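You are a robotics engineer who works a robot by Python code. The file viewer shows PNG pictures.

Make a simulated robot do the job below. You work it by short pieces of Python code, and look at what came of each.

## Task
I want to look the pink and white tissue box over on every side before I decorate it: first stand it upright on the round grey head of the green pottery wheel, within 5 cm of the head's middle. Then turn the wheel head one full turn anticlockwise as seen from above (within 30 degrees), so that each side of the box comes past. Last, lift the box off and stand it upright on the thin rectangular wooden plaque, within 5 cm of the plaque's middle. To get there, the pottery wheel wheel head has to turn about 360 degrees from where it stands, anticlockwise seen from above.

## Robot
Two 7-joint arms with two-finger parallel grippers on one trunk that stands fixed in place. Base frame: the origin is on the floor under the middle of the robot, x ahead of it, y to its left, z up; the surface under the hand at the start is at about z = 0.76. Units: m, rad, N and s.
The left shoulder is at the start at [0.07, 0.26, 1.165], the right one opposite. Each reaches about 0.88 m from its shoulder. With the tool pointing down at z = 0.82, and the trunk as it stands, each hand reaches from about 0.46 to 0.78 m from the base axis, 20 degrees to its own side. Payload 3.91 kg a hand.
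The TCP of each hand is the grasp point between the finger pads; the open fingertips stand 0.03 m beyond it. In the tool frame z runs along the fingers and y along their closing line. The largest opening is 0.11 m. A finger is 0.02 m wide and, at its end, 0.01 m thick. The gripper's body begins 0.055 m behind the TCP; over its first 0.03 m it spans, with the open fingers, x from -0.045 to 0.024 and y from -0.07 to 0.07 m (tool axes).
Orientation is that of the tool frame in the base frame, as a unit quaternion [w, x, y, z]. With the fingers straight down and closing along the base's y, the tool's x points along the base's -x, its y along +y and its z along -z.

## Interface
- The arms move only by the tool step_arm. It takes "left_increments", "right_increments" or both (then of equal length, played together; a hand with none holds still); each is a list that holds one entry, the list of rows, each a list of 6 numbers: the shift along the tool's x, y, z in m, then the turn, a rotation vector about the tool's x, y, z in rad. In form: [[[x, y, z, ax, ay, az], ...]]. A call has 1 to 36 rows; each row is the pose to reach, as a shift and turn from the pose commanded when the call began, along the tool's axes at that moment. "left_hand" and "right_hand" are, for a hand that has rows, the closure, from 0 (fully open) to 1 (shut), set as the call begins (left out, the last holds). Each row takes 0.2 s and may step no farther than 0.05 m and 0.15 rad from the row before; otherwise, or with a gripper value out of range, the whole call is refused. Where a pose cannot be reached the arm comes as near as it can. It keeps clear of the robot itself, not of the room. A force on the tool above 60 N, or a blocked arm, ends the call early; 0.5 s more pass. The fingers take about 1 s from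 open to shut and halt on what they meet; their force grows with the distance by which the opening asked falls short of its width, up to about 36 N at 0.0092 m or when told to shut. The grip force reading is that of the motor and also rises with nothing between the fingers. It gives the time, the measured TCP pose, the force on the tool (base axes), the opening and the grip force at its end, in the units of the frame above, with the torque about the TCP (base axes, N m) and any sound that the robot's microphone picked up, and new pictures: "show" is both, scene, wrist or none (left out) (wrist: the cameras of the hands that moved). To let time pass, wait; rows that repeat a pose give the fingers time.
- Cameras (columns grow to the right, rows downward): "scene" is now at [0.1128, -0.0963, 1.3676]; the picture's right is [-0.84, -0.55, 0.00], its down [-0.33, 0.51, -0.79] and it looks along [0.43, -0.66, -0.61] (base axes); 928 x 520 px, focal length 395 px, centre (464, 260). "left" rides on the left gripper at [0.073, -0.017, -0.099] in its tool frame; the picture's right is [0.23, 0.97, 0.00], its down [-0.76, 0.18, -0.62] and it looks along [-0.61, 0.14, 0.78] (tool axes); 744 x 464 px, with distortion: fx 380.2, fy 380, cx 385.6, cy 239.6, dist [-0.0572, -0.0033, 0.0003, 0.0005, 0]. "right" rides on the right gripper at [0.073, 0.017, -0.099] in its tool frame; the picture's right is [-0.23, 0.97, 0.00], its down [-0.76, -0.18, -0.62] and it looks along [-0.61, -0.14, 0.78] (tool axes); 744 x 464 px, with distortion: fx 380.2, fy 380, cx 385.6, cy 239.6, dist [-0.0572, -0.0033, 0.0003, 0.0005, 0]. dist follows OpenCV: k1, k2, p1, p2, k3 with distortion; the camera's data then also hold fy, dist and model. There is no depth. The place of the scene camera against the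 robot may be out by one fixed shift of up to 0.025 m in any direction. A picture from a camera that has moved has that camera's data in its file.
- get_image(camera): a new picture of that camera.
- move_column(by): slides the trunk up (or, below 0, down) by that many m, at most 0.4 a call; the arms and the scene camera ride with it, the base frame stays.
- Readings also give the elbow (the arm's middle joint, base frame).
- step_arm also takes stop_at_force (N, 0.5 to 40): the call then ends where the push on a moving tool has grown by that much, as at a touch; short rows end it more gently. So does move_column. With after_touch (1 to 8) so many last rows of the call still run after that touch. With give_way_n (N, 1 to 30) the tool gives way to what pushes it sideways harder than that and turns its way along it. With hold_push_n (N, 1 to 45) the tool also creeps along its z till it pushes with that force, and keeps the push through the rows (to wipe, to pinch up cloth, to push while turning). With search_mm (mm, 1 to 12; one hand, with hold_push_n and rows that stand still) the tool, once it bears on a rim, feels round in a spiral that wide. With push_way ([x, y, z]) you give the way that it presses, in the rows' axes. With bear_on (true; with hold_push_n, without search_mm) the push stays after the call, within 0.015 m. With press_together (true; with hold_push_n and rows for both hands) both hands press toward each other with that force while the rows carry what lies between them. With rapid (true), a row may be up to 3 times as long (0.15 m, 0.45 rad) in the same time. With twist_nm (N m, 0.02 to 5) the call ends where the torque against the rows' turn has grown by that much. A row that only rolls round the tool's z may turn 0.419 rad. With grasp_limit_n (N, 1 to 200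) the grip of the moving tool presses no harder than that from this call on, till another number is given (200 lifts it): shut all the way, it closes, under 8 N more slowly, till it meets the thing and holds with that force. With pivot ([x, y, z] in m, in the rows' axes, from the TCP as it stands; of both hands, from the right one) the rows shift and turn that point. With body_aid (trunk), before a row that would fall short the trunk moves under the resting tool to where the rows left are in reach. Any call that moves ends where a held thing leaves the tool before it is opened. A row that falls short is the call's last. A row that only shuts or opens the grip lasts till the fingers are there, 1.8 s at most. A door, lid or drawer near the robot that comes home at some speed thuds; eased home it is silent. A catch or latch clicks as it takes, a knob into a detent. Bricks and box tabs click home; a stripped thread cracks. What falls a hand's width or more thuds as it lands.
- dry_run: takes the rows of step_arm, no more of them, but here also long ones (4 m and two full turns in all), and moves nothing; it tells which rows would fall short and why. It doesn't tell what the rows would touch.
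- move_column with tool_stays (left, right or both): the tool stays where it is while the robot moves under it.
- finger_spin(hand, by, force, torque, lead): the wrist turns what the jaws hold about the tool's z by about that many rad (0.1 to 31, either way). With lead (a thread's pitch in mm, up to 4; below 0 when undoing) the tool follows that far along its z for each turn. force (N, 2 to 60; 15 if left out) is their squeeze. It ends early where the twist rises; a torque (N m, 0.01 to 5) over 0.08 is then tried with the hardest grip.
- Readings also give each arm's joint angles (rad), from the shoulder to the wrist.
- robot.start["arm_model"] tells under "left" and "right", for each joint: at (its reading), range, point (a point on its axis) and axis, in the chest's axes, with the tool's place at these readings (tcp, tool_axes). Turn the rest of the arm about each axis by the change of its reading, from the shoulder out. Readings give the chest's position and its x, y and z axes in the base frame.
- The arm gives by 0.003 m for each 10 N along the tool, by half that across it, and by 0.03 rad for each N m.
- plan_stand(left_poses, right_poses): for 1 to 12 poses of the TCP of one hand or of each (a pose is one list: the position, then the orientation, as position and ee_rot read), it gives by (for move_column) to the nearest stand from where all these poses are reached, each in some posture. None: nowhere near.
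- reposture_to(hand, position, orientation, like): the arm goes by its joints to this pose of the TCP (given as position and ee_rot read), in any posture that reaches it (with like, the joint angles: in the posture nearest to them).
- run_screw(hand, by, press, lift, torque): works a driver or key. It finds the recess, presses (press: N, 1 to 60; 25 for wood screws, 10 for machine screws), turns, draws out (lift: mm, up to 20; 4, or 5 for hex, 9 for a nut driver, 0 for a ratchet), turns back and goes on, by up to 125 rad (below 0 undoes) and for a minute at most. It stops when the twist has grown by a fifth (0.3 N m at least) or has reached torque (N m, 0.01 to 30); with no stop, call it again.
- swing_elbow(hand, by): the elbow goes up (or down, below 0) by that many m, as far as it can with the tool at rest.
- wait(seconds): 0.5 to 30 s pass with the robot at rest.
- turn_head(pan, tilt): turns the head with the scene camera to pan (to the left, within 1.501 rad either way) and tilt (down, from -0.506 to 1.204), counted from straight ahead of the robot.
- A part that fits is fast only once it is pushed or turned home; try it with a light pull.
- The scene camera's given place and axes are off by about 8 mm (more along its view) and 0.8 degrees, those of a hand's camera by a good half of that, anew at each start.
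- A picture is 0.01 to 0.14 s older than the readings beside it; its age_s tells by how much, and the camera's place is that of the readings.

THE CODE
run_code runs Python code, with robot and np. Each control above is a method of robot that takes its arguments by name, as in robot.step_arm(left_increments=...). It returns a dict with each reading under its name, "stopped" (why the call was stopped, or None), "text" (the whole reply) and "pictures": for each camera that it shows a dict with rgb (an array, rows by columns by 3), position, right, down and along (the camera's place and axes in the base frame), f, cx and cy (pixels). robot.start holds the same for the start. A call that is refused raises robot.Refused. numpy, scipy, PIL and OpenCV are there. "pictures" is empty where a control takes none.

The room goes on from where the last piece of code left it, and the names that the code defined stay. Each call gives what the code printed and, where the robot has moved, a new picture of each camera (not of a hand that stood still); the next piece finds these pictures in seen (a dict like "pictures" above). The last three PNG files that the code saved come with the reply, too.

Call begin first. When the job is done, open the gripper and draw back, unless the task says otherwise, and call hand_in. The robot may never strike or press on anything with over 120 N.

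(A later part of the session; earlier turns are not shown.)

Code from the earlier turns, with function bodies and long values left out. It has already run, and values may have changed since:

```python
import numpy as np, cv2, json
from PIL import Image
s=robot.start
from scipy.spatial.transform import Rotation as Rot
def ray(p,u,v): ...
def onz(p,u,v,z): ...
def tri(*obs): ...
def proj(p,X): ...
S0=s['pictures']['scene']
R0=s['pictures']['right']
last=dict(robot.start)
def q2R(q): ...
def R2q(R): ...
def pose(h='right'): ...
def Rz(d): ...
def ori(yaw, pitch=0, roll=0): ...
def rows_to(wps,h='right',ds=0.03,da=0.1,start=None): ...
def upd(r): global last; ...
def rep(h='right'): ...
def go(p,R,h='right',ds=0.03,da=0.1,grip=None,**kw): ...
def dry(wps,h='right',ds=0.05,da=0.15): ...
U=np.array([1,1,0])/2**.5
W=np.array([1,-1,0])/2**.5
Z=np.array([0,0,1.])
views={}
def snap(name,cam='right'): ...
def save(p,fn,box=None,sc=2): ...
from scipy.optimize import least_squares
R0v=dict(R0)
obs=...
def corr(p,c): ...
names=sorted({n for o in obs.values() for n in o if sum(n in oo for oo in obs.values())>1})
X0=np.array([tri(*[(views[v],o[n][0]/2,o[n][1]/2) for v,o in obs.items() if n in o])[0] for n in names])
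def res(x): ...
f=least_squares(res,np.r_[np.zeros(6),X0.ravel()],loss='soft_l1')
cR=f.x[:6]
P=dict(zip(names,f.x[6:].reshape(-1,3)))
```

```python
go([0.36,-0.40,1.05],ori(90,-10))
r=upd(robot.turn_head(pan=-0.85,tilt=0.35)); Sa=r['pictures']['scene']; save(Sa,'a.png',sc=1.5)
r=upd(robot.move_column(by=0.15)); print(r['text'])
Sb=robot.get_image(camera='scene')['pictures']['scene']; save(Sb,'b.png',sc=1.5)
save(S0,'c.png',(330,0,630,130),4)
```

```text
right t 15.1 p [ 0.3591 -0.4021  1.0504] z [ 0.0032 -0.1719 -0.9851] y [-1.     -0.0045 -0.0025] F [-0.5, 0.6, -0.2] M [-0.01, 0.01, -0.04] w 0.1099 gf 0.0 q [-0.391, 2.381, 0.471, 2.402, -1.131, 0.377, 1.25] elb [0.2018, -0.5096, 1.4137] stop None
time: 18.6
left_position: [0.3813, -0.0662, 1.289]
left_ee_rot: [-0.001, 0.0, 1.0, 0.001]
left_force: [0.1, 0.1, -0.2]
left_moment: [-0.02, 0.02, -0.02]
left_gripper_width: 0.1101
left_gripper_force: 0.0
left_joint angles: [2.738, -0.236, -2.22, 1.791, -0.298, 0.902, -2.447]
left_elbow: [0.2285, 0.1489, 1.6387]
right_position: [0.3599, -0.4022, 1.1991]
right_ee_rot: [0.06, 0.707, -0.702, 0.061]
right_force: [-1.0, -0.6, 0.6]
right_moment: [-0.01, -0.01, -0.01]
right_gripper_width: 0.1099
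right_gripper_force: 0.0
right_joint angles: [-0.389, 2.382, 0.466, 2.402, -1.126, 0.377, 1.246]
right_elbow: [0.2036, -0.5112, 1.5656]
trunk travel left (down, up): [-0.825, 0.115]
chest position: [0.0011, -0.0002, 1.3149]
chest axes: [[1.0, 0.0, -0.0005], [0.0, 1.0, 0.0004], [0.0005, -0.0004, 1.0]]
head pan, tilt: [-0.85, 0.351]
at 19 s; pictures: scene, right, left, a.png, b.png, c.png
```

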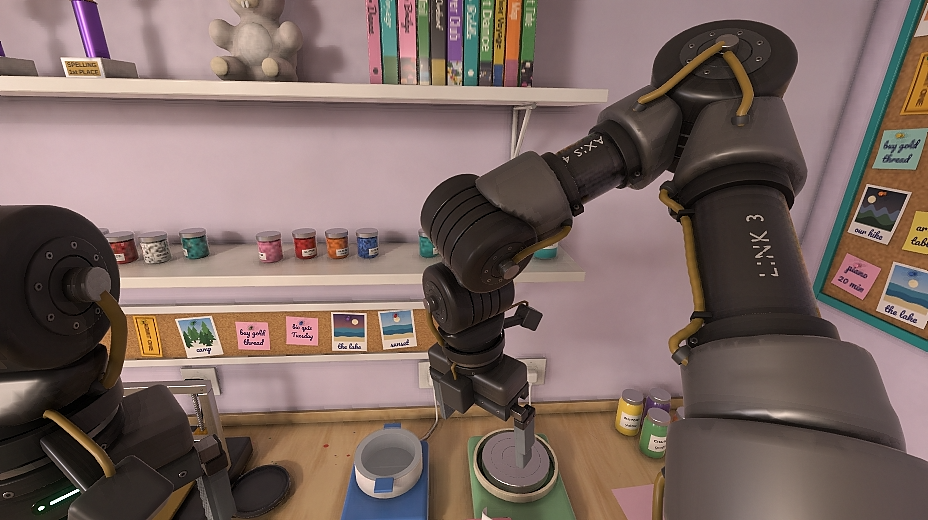

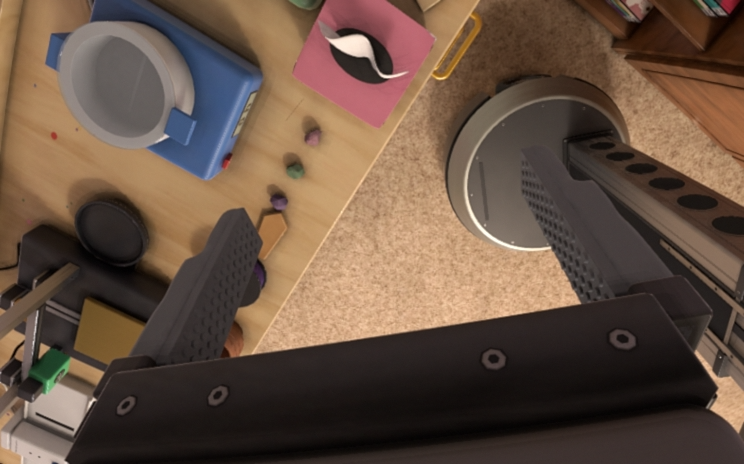

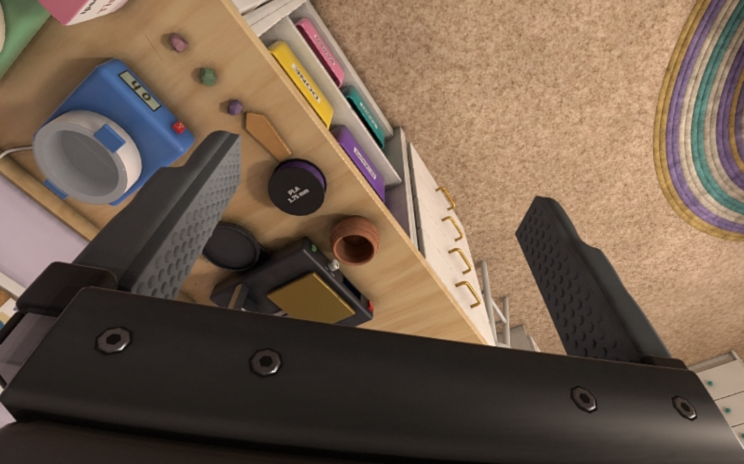

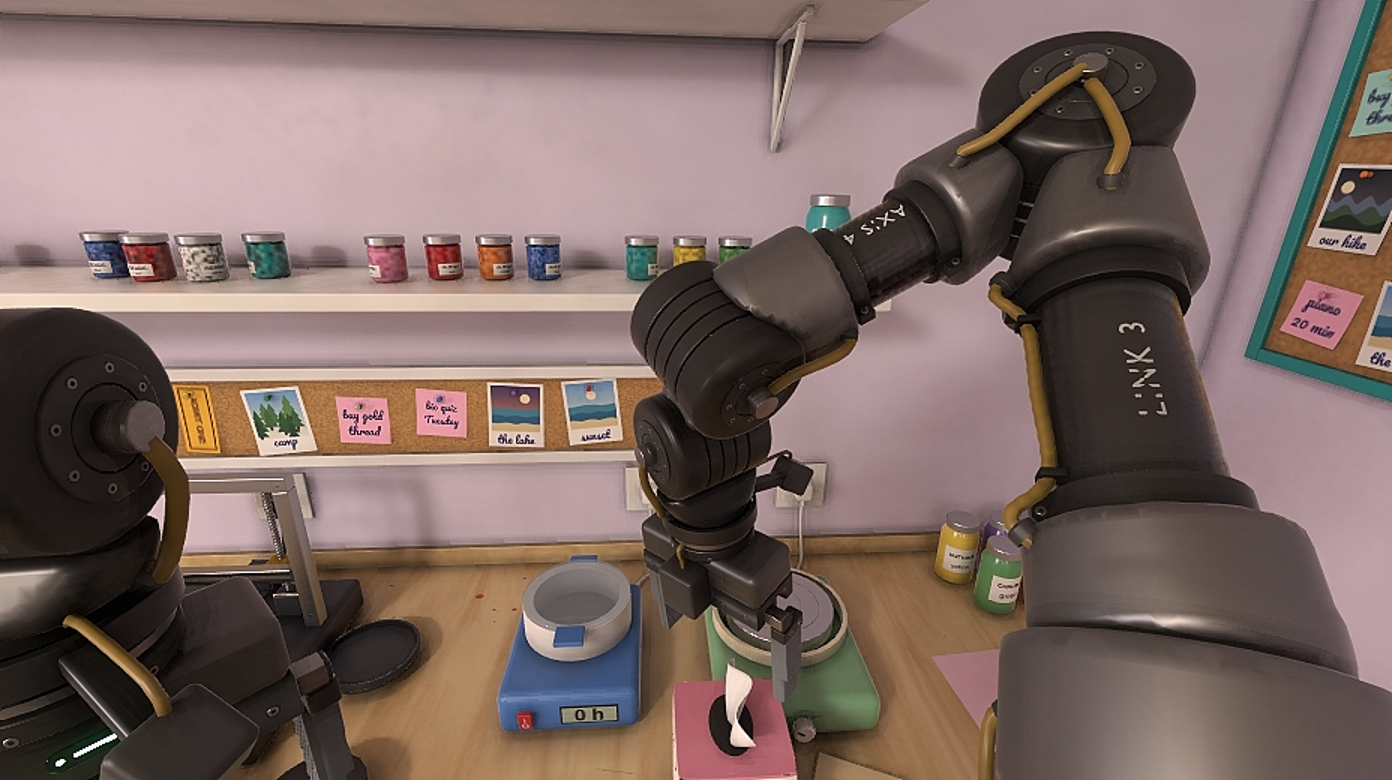

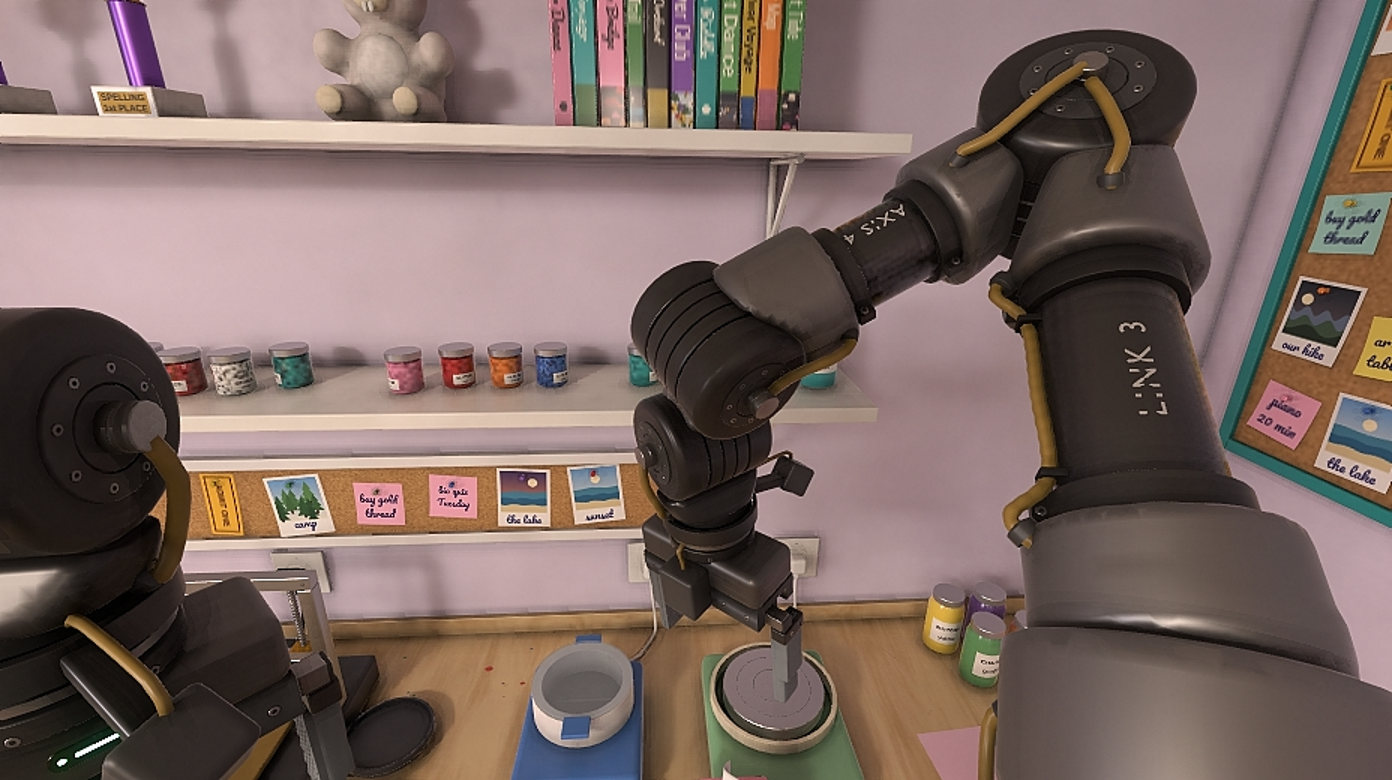

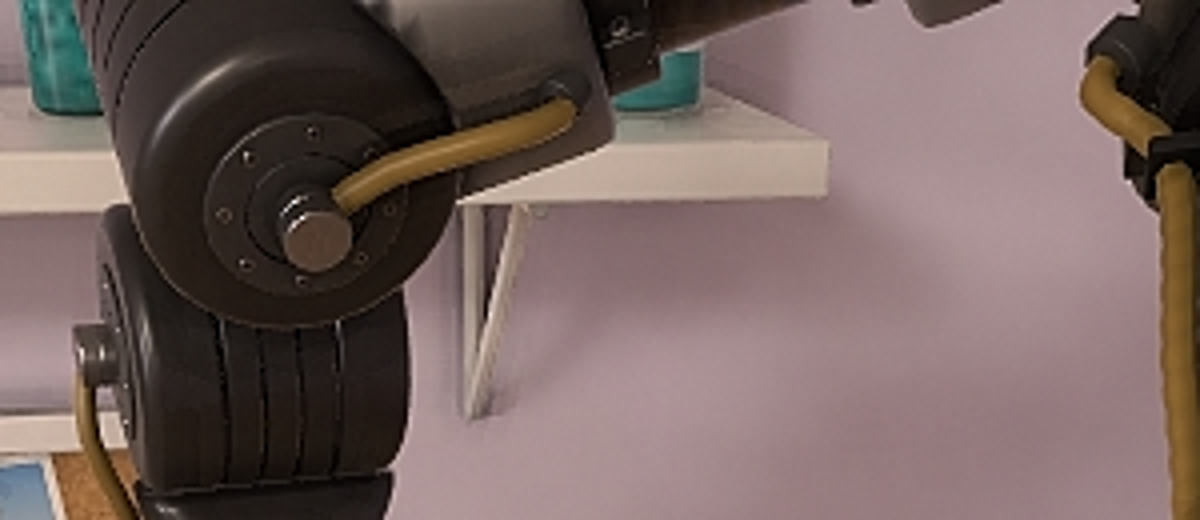

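```python
def uwz(X): return np.array([X@U,X@W,X[2]])
def xyz(u,w,z): return u*U+w*W+z*Z
for n,o in dict(shelf_bot=[(Sa,891/1.5,310/1.5),(Sb,877/1.5,421/1.5),(S0,330+828/4,196/4)],shelf_top=[(Sb,877/1.5,407/1.5),(S0,330+828/4,141/4)],
   cork=[(Sa,563/1.5,381/1.5),(Sb,569/1.5,466/1.5)],jar=[(Sa,443/1.5,236/1.5),(Sb,456/1.5,345/1.5)],ybottle=[(Sa,963/1.5,519/1.5),(Sb,948/1.5,591/1.5),(S0,581,201)],gb=[(Sa,1004/1.5,544/1.5),(Sb,988/1.5,622/1.5)]).items():
    X,e=tri(*o);print(n,X,uwz(X),e)
for n in P: print(n,uwz(P[n]))
r=upd(robot.move_column(by=-0.15)); rep()
r=upd(robot.turn_head(pan=-0.95,tilt=0.66))
```

```text
shelf_bot [ 0.4339 -0.8136  1.2393] [-0.2685  0.8821  1.2393] [0.003, 0.0036, 0.0054]
shelf_top [ 0.4359 -0.8147  1.2581] [-0.2679  0.8843  1.2581] [0.0041, 0.0041]
cork [ 0.8709 -0.6169  1.0976] [0.1796 1.052  1.0976] [0.0009, 0.0009]
jar [ 0.9172 -0.4782  1.3265] [0.3104 0.9866 1.3265] [0.0017, 0.0017]
ybottle [ 0.3703 -1.0674  0.8382] [-0.4929  1.0166  0.8382] [0.0025, 0.0043, 0.005]
gb [ 0.2881 -0.9911  0.8676] [-0.4971  0.9045  0.8676] [0.0002, 0.0002]
BL [0.0044 0.6431 0.8845]
BR [-0.1033  0.6441  0.8845]
FL [0.0026 0.5361 0.886 ]
FR [-0.1043  0.537   0.8861]
dot [-0.2981  0.582   0.7628]
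green [0.1511 0.5977 0.7654]
p1 [-0.1659  0.6474  0.7632]
p3 [-0.2425  0.5106  0.7751]
p4 [-0.1258  0.5587  0.7653]
pink [0.0896 0.5987 0.7685]
purple [0.1987 0.6012 0.7818]
sL [0.0915 0.6448 0.7644]
sR [0.0516 0.6361 0.7592]
wheel [-0.1483  0.8182  0.8371]
right t 21.1 p [ 0.3582 -0.4026  1.0526] z [ 0.0034 -0.1719 -0.9851] y [-1.     -0.0073 -0.0022] F [0.0, 0.2, -0.3] M [0.05, -0.01, -0.01] w 0.1099 gf 0.1 q [-0.389, 2.382, 0.469, 2.402, -1.129, 0.379, 1.248] elb [0.2023, -0.509, 1.4171] stop None
at 22 s; pictures: scene, right, left
```

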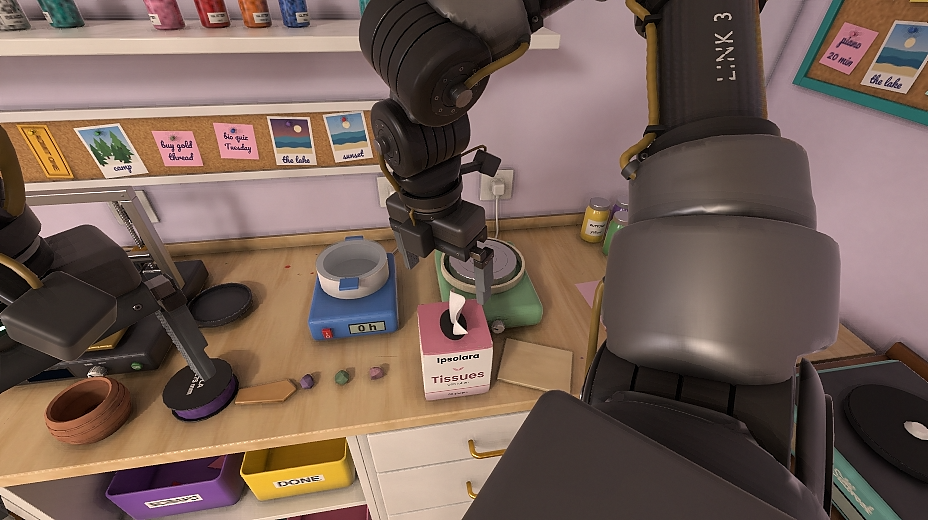

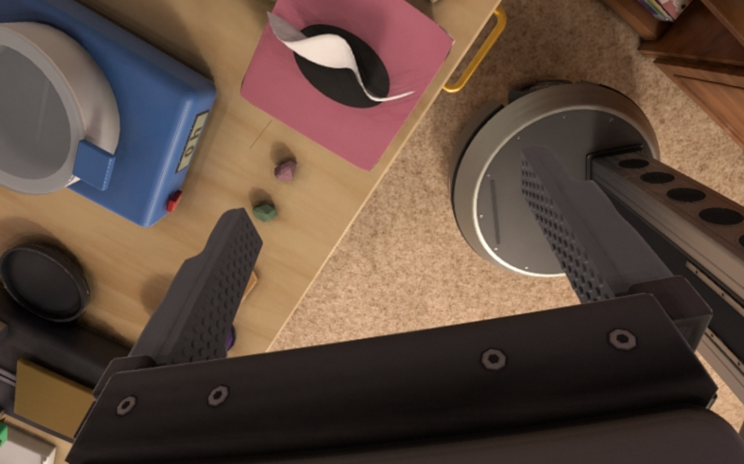

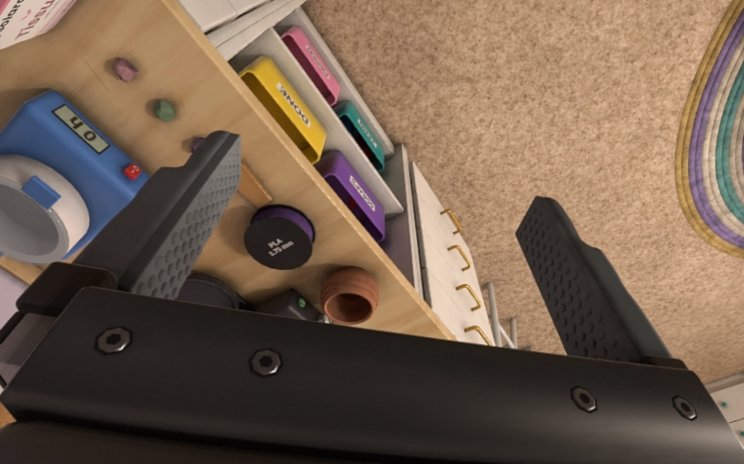

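```python
C=lambda n:corr(views[n],cR)
for n,o in dict(tf=dict(v1=(826,218),v2=(1000,287),v3=(1043,410),v4=(921,533),v5=(827,545)),tb=dict(v1=(683,492),v2=(692,385),v3=(775,279),v4=(850,279),v5=(1030,349))).items():
    X,e=tri(*[(C(v),a/2,b/2) for v,(a,b) in o.items()]);print(n,uwz(X),e)
AM=s['arm_model']['right']
def fk(q,chest=None):
    chest=np.array(last['chest position']) if chest is None else chest
    R=np.eye(3);t=np.zeros(3);pts=[]
    for i in range(7):
        a=np.array(AM['axis'][i]);a=a/np.linalg.norm(a);p=np.array(AM['point'][i])
        pts.append(R@p+t+chest)
        Ri=Rot.from_rotvec(a*(q[i]-AM['at'][i])).as_matrix()
        t=R@(p-Ri@p)+t;R=R@Ri
    return R@np.array(AM['tcp'])+t+chest,R@np.array(AM['tool_axes']).T,np.array(pts)
p,R,pts=fk(last['right_joint angles']);print(p,pose()[0],R[:,2],pose()[1][:,2]);print(np.array([uwz(x) for x in pts]))
go(xyz(-0.15,0.74,0.99),ori(135,-20)); upd(robot.wait(seconds=0.5))
save(snap('w1'),'a.png')
print(np.array([uwz(x) for x in fk(last['right_joint angles'])[2]]))
go(xyz(-0.19,0.76,0.98),ori(45,-10)); upd(robot.wait(seconds=0.5))
save(snap('w2'),'b.png')
print(np.array([uwz(x) for x in fk(last['right_joint angles'])[2]]))
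```

```text
tf [-0.0662  0.5434  0.9153] [0.0004, 0.0009, 0.0013, 0.0005, 0.001]
tb [-0.0577  0.6359  0.9245] [0.0005, 0.0013, 0.0021, 0.0005, 0.0011]
[ 0.3583 -0.4018  1.0513] [ 0.3586 -0.4024  1.0518] [ 0.0012 -0.1715 -0.9852] [ 0.002  -0.1705 -0.9854]
[[-0.0834  0.1821  1.1655]
 [-0.1346  0.2333  1.1655]
 [-0.1678  0.3106  1.2417]
 [-0.2174  0.5045  1.418 ]
 [-0.0122  0.48    1.3079]
 [-0.0078  0.5143  1.2385]
 [-0.0144  0.521   1.1843]]
right t 24.6 p [ 0.4178 -0.6291  0.9892] z [ 0.2335 -0.2442 -0.9412] y [-0.7093 -0.7048  0.0069] F [0.3, -0.7, -0.7] M [-0.01, -0.04, -0.02] w 0.1099 gf 0.1 q [-0.227, 1.977, 0.016, 1.892, -1.114, -0.024, -0.34] elb [0.1344, -0.6075, 1.3057] stop None
[[-0.083   0.182   1.1658]
 [-0.1342  0.2332  1.1658]
 [-0.2008  0.314   1.2096]
 [-0.3347  0.524   1.3051]
 [-0.1487  0.6503  1.2396]
 [-0.1486  0.675   1.1661]
 [-0.149   0.6936  1.1143]]
right t 28.9 p [ 0.4014 -0.6715  0.9795] z [-0.1181 -0.1263 -0.9849] y [-0.7055  0.7087 -0.0063] F [-0.7, -0.7, -0.1] M [0.0, 0.0, -0.02] w 0.1099 gf 0.0 q [-0.593, 2.138, 0.12, 1.473, -1.218, 0.412, 0.963] elb [0.2109, -0.5763, 1.3185] stop None
[[-0.0832  0.1823  1.1634]
 [-0.1344  0.2335  1.1634]
 [-0.178   0.3252  1.2141]
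 [-0.259   0.5573  1.3176]
 [-0.1275  0.7321  1.2338]
 [-0.1574  0.758   1.1671]
 [-0.1668  0.7582  1.1129]]
at 29 s; pictures: scene, right, a.png, b.png
```

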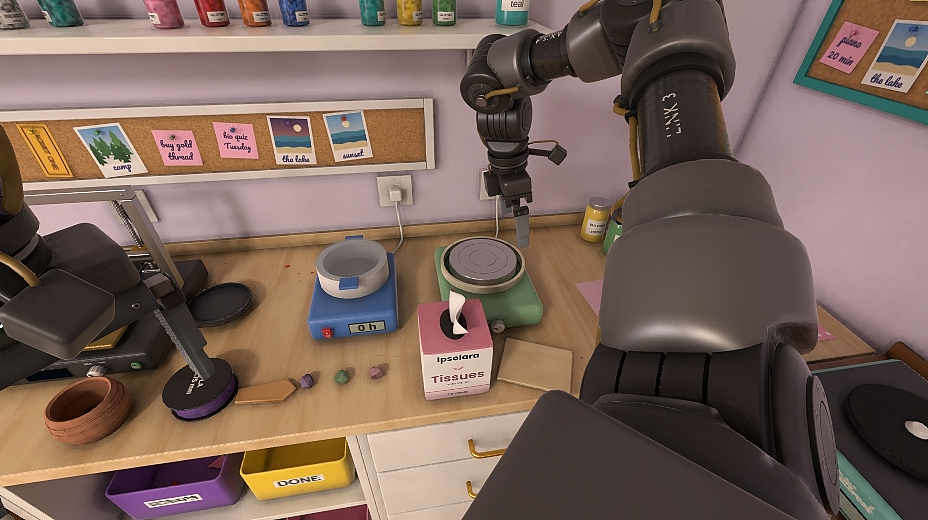

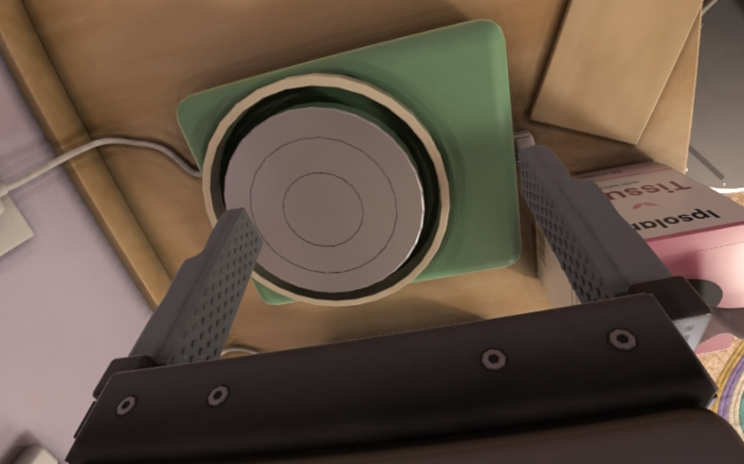

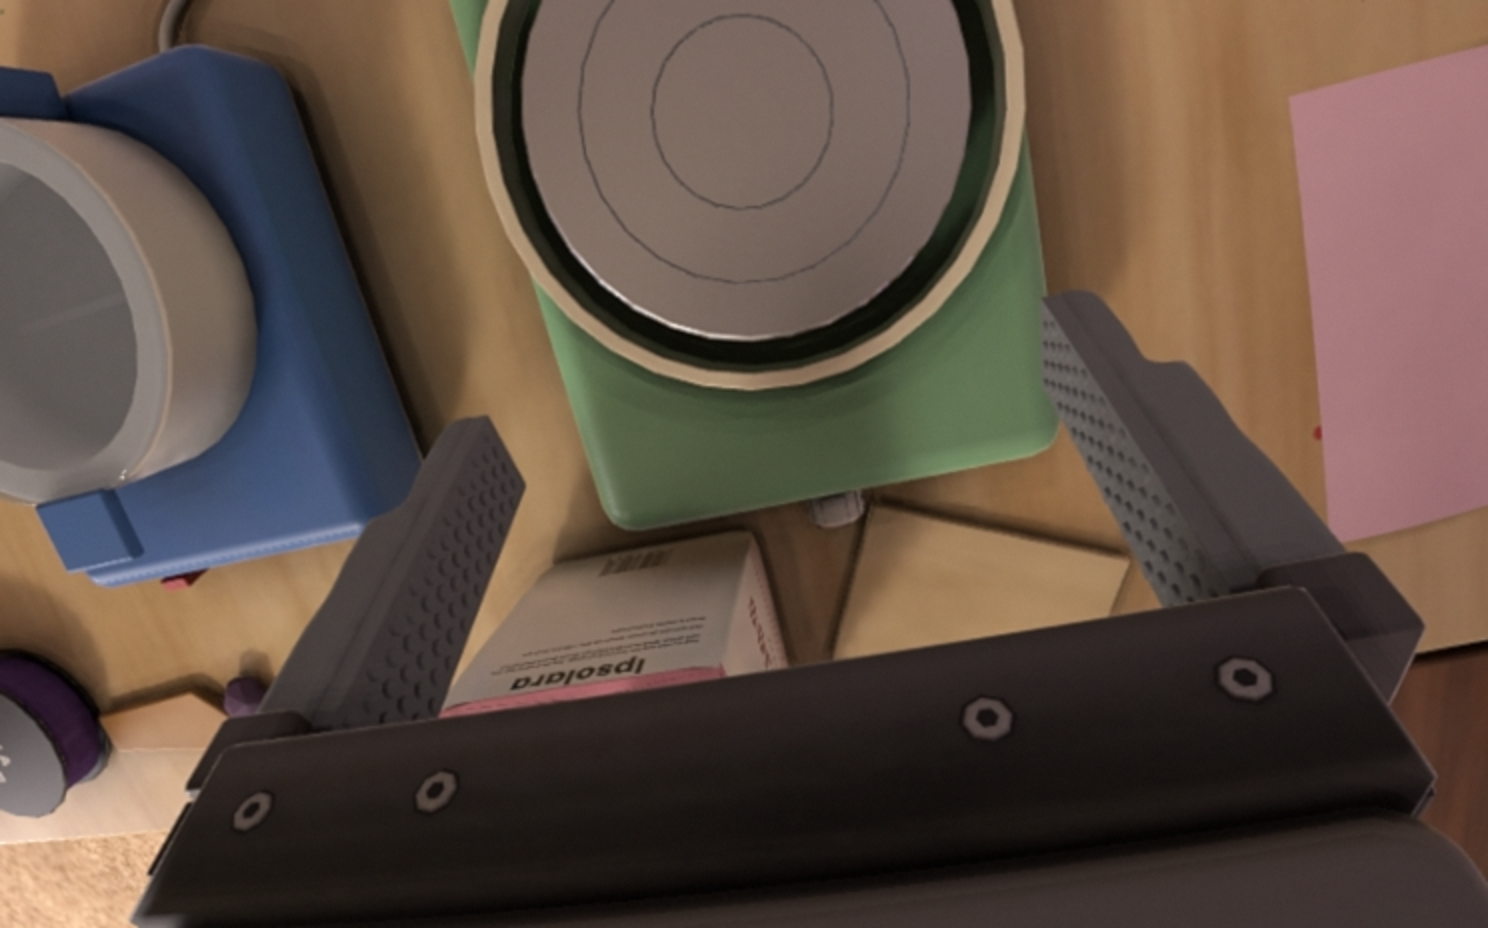

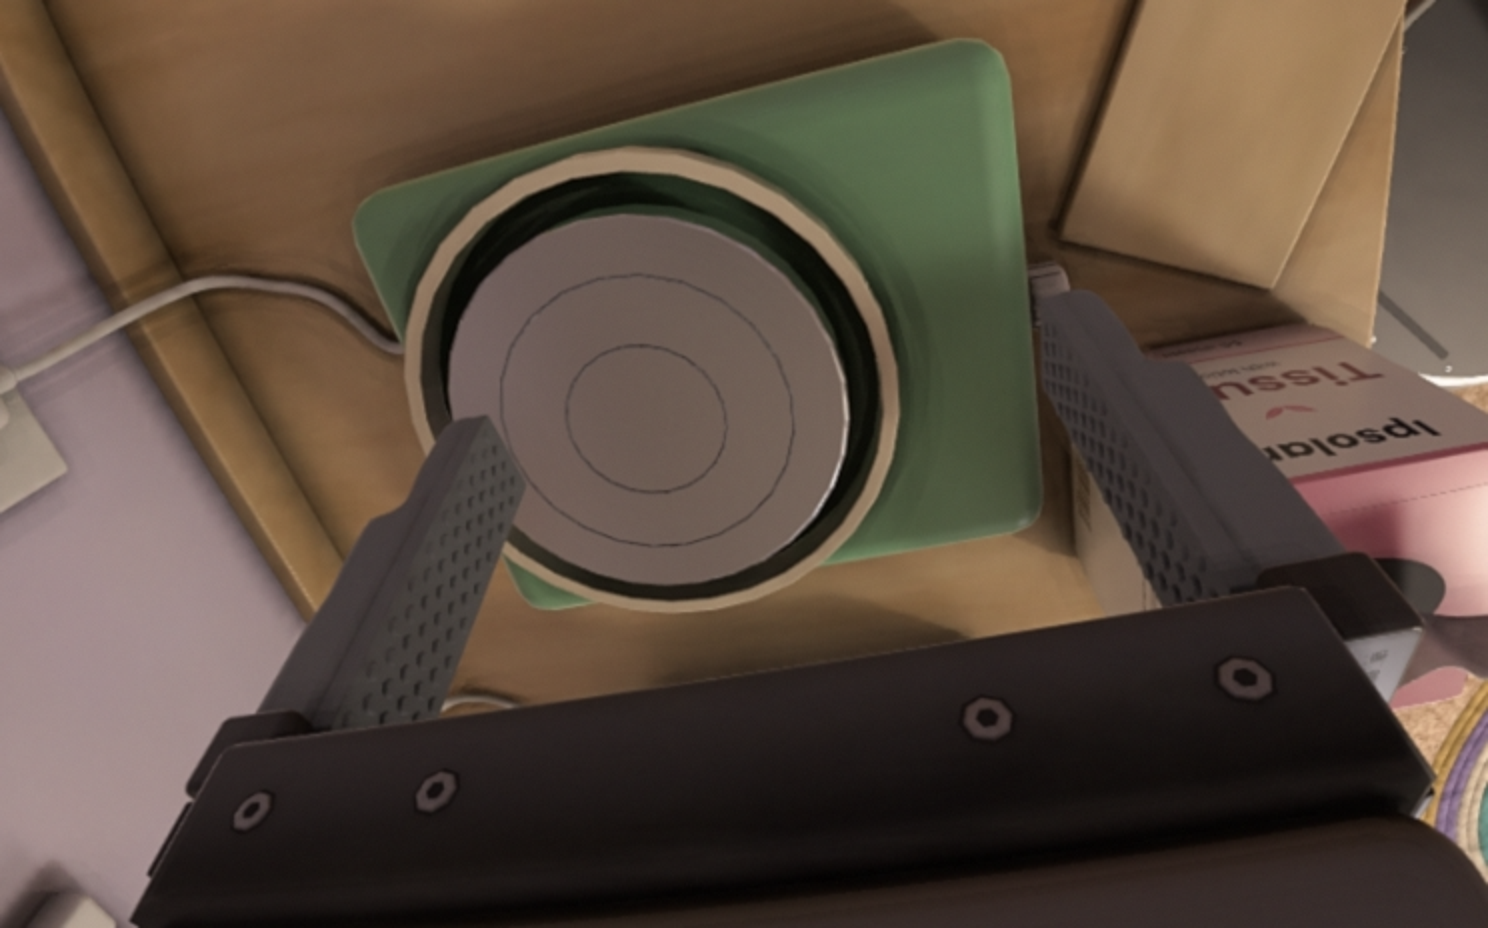

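```python
WC=np.array([0.4737,-0.6834,0.837])
def pol(phi,r,z): return np.array([WC[0]+r*np.cos(np.radians(phi)),WC[1]+r*np.sin(np.radians(phi)),z])
dry([(pol(200,0.15,0.92),ori(20,35))])
dry([(pol(200,0.15,0.92),ori(20,35))]+[(pol(a,0.09,0.86),ori(a-180,45)) for a in (180,160,135,160,180,200,225,250)])
dry([(pol(200,0.15,0.92),ori(20,35))]+[(pol(a,0.09,0.86),ori(a-180,35)) for a in (180,160,135,160,180,200,225,250)])
```

```text
every row is in reach
right hand would fall short: row 29, 30 (row 29: the arm is stretched; short by 0.009 m and 0.087 rad; no clear posture reaches the last pose from here; it does with the tool turned by [-0.436, -0.122, -0.262] rad about the base axes; with body_aid the robot looks for a place from which the rows are in reach)
right hand would fall short: row 30 (row 30: the arm is stretched; short by 0.012 m and 0.14 rad; no clear posture reaches the last pose from here; it does with the tool turned by [-0.14, -0.401, -0.297] rad about the base axes; with body_aid the robot looks for a place from which the rows are in reach)
at 29 s; pictures: scene
```

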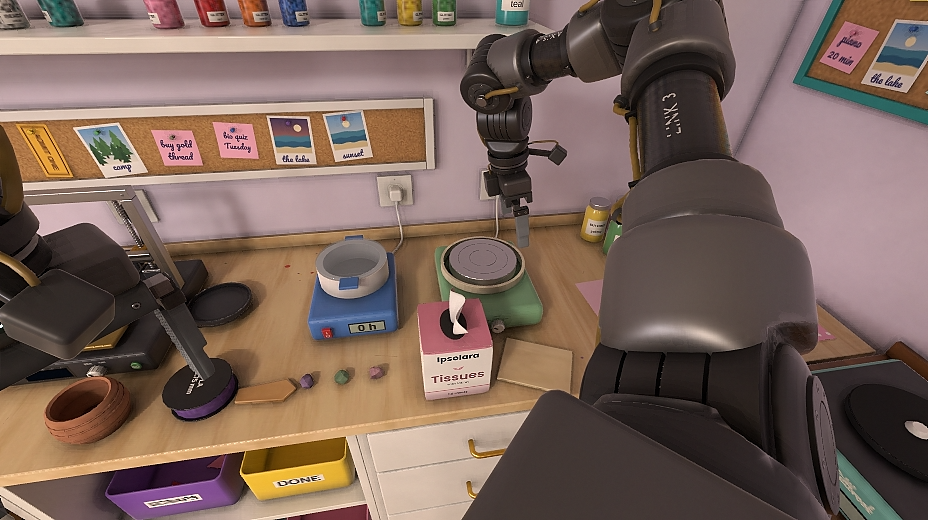

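```python
go(pol(200,0.13,0.91),ori(20,30)); upd(robot.wait(seconds=0.5))
save(snap('w3'),'a.png')
print(np.array([uwz(x) for x in fk(last['right_joint angles'])[2]]))
```

```text
right t 31.7 p [ 0.3515 -0.7292  0.911 ] z [ 0.4748  0.1749 -0.8626] y [-0.3397  0.9405  0.0037] F [-0.3, 0.0, 0.2] M [-0.02, 0.0, 0.04] w 0.1099 gf 0.2 q [0.606, 1.831, -1.101, 1.471, -0.613, 0.518, 1.176] elb [0.0386, -0.6329, 1.2314] stop None
[[-0.0831  0.1822  1.1658]
 [-0.1343  0.2334  1.1658]
 [-0.2236  0.2992  1.1899]
 [-0.4181  0.4767  1.2321]
 [-0.3586  0.6839  1.1407]
 [-0.3544  0.7247  1.0749]
 [-0.3292  0.7362  1.0273]]
at 32 s; pictures: scene, right, a.png
```

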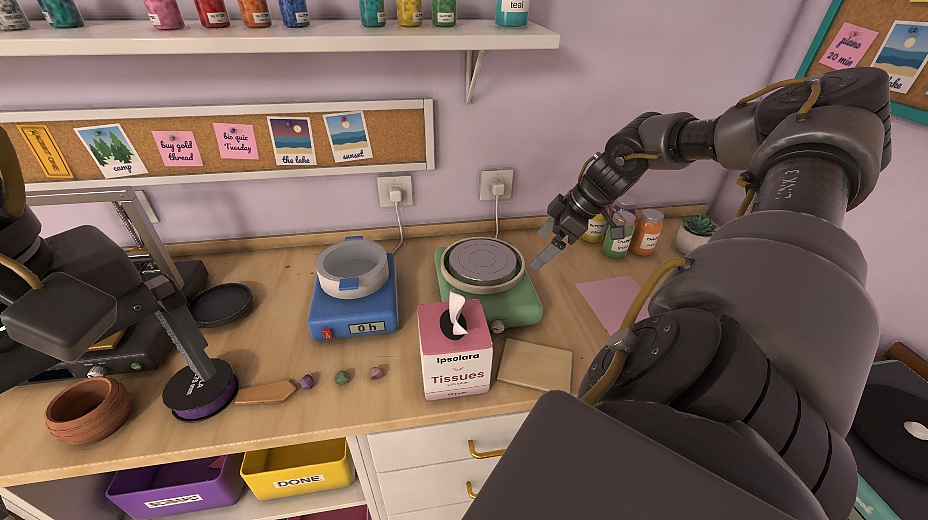

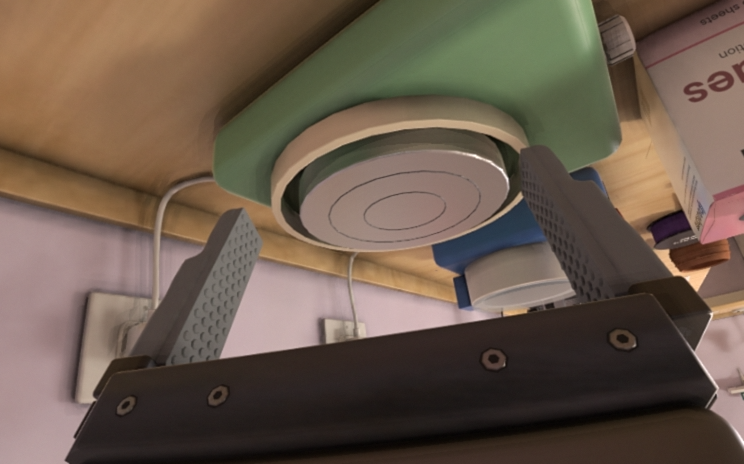

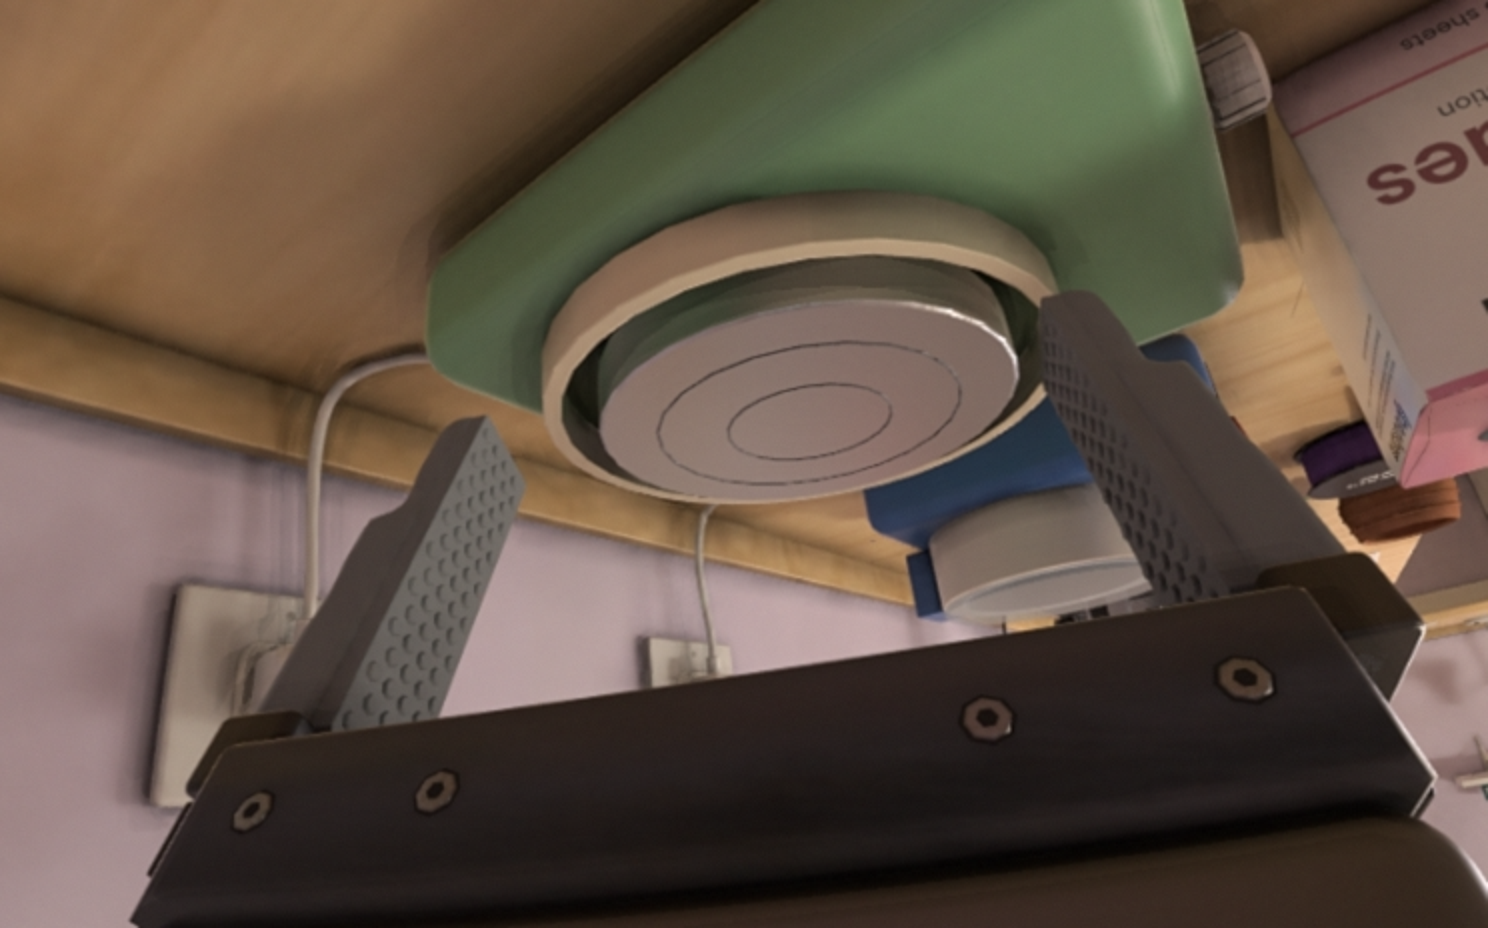

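```python
circ={'g1':dict(w3=[(727,432),(892,411),(820,384),(795,459)],w2=[(566,410),(726,424),(640,345),(655,492)],w1=[(652,112),(832,108),(740,15),(742,208)],v2=[(133,165),(277,205),(185,103),(228,262)]),
'g2':dict(w3=[(657,433),(962,394),(845,342),(780,484)],w2=[(500,400),(794,425),(635,274),(660,546)],w1=[(580,110),(909,100),(745,282)],v2=[(73,130),(340,215),(170,30),(245,321)]),
'edge':dict(w3=[(600,423),(1018,370),(860,300)],w2=[(448,385),(849,420),(630,213),(665,584)],w1=[(522,100),(971,100),(748,339)]),
'rin':dict(w3=[(559,405),(860,254)],w2=[(420,385),(884,415),(630,172),(670,600)],w1=[(493,105),(1007,95),(750,372)]),
'rout':dict(w3=[(543,405),(860,239)],w2=[(405,385),(899,410),(670,612)],w1=[(476,105),(750,389)])}
def resw(x,c):
    r=[]
    for i,k in enumerate(circ):
        z=x[2] if i<3 else x[3]
        a=np.linspace(0,2*np.pi,1441);Xc=np.c_[x[0]+x[4+i]*np.cos(a),x[1]+x[4+i]*np.sin(a),0*a+z]
        for v,pts in circ[k].items():
            uv=proj(corr(views[v],c),Xc)
            for q in pts:
                q=np.array(q)/2-0.25;j=np.argmin(np.linalg.norm(uv[:-1]-q,axis=1));t=uv[j+1]-uv[j];t/=np.linalg.norm(t)
                r.append(t[0]*(q-uv[j])[1]-t[1]*(q-uv[j])[0])
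    return np.array(r)
x0=np.array([.474,-.683,.837,.83,.03,.055,.074,.085,.09])
fw=least_squares(lambda x:resw(x,cR),x0,diff_step=1e-4);print(fw.x,fw.fun.std())
# joint fit, with fingertip corners as well
n0=len(f.x)
fj=least_squares(lambda x:np.r_[res(x[:n0]),resw(x[n0:],x[:6])],np.r_[f.x,fw.x],loss='soft_l1',x_scale=1e-3)
print(fj.x[:6],fj.x[n0:],fj.fun.std());P2=dict(zip(names,fj.x[6:n0].reshape(-1,3)))
for n in names: print(n,P2[n],uwz(P2[n]))
for c in (np.zeros(6),cR,fj.x[:6]):
    p=corr(views['w3'],c);t,R=views['w3']['tcp']
    print(2*proj(p,[t+R@np.array([a,b,0.03]) for b in(-.055,.055) for a in (.01,-.01)]).ravel())
save(views['w2'],'a.png',(200,190,290,280),10);save(views['w2'],'b.png',(500,130,590,220),10)
```

```text
[ 0.4746 -0.6858  0.8364  0.8308  0.03    0.0551  0.0752  0.0881  0.094 ] 1.4004306354467706
[-0.     -0.0029 -0.0069  0.007   0.0084  0.0021] [ 0.4744 -0.6867  0.8355  0.8298  0.0301  0.0552  0.0753  0.0881  0.0941] 0.9223333428397396
BL [ 0.4587 -0.4519  0.881 ] [0.0048 0.6439 0.881 ]
BR [ 0.3817 -0.5295  0.8806] [-0.1045  0.6443  0.8806]
FL [ 0.3807 -0.3764  0.8823] [0.003  0.5353 0.8823]
FR [ 0.3049 -0.4534  0.8825] [-0.105   0.5362  0.8825]
dot [ 0.1963 -0.6253  0.7543] [-0.3034  0.5809  0.7543]
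green [ 0.5326 -0.3132  0.7565] [0.1551 0.5981 0.7565]
p1 [ 0.3392 -0.5774  0.756 ] [-0.1685  0.6481  0.756 ]
p3 [ 0.1861 -0.5333  0.7683] [-0.2455  0.5087  0.7683]
p4 [ 0.3043 -0.4846  0.759 ] [-0.1274  0.5578  0.759 ]
pink [ 0.4888 -0.3587  0.761 ] [0.092  0.5993 0.761 ]
purple [ 0.5708 -0.2793  0.7709] [0.2061 0.6012 0.7709]
sL [ 0.5234 -0.3905  0.7564] [0.094  0.6462 0.7564]
sR [ 0.4883 -0.4131  0.7532] [0.0532 0.6373 0.7532]
wheel [ 0.4737 -0.6869  0.8331] [-0.1508  0.8207  0.8331]
[ 491.8841  390.6511  533.3059  468.6136 1064.6375  272.4883 1064.3925  368.1542]
[ 495.9942  410.5575  535.1635  484.4096 1043.4468  300.5896 1044.0751  389.8779]
[ 496.9869  414.3536  536.1393  488.0202 1043.0265  303.426  1044.0908  392.5769]
at 32 s; pictures: a.png, b.png
```

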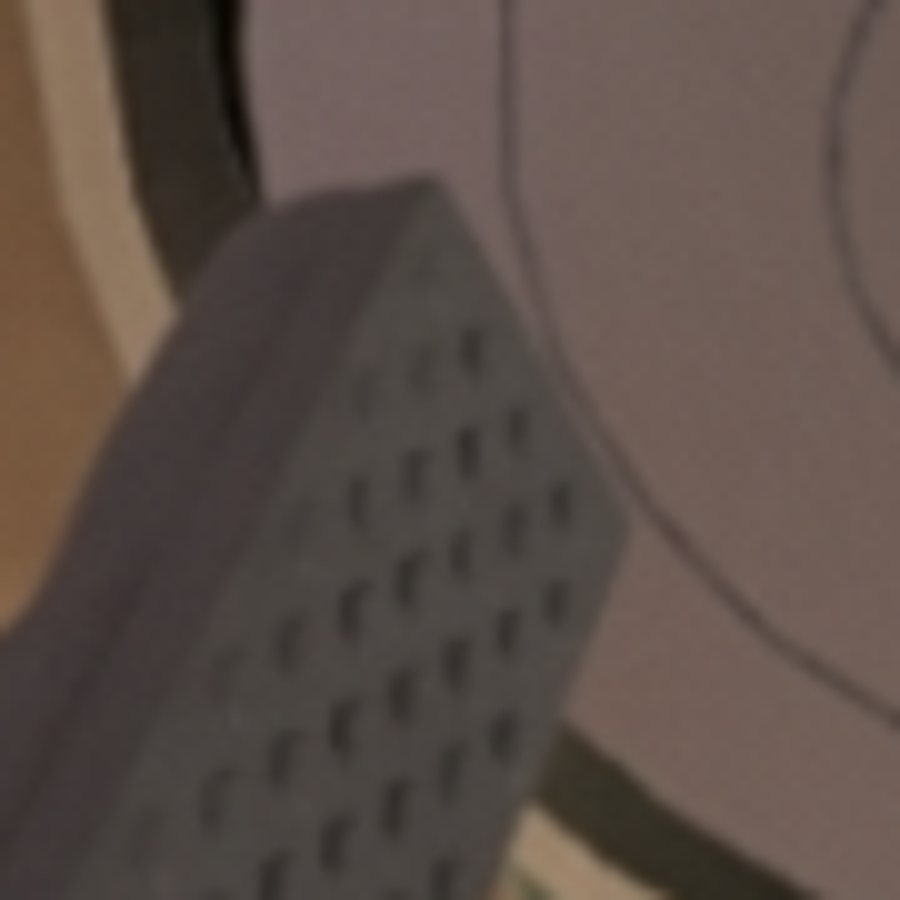

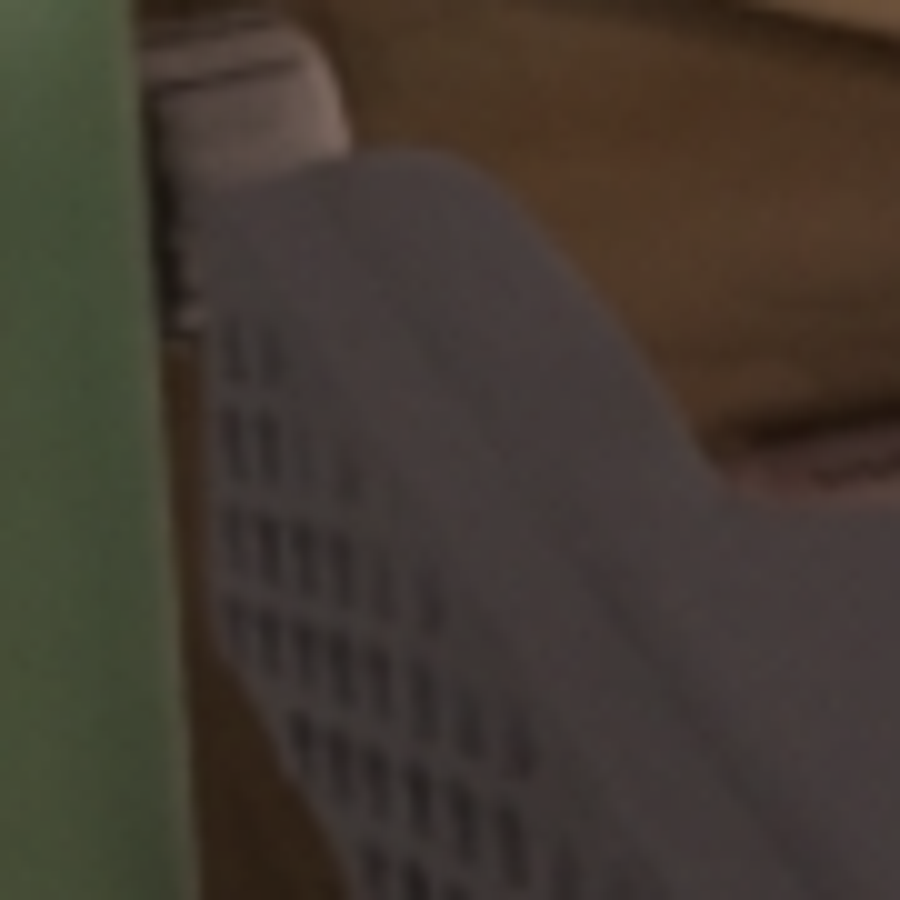

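```python
WC=np.array([0.4745,-0.686,0.836])
Bc=(np.mean([P[k] for k in('FL','FR','BL','BR')],0)+np.mean([P2[k] for k in('FL','FR','BL','BR')],0))/2;print(Bc)
go(pol(200,0.13,1.0),ori(45,0))
go([Bc[0],Bc[1],1.0],ori(135.6,0))
go([Bc[0],Bc[1],0.96],ori(135.6,0),ds=0.015);upd(robot.wait(seconds=0.5))
save(snap('g1'),'a.png')
go([Bc[0],Bc[1],0.925],ori(135.6,0),ds=0.01,stop_at_force=3);upd(robot.wait(seconds=0.5))
save(snap('g2'),'b.png')
```

```text
[ 0.3816 -0.4528  0.8834]
right t 34.1 p [ 0.3503 -0.7297  1.0005] z [ 0.0023 -0.0055 -1.    ] y [-0.7074  0.7067 -0.0055] F [-0.7, 0.2, -0.5] M [0.0, -0.02, -0.01] w 0.1099 gf 0.0 q [-0.276, 2.042, -0.19, 1.368, -1.168, 0.532, 0.716] elb [0.1433, -0.6019, 1.3189] stop None
right t 37.8 p [ 0.3846 -0.4505  1.0001] z [ 0.0015  0.0037 -1.    ] y [-0.7011 -0.713  -0.0037] F [0.5, -0.4, 0.3] M [0.0, -0.02, 0.0] w 0.1099 gf 0.1 q [-0.398, 2.278, 0.178, 2.208, -0.93, 0.333, 0.164] elb [0.1928, -0.5444, 1.3825] stop None
right t 39.1 p [ 0.3813 -0.4528  0.9583] z [-0.0026 -0.0011 -1.    ] y [-0.703  -0.7112  0.0026] F [-0.9, 0.6, -0.2] M [-0.03, 0.0, 0.02] w 0.1099 gf 0.1 q [-0.506, 2.246, 0.169, 2.21, -0.89, 0.227, 0.161] elb [0.2122, -0.5518, 1.3591] stop None
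right t 41.5 p [ 0.3808 -0.4544  0.9259] z [ 0.0026  0.0011 -1.    ] y [-0.6966 -0.7174 -0.0026] F [-0.4, -0.8, -0.3] M [0.03, -0.02, 0.0] w 0.1099 gf 0.1 q [-0.6, 2.22, 0.171, 2.201, -0.848, 0.141, 0.14] elb [0.2279, -0.5588, 1.3414] stop None
at 42 s; pictures: scene, right, a.png, b.png
```

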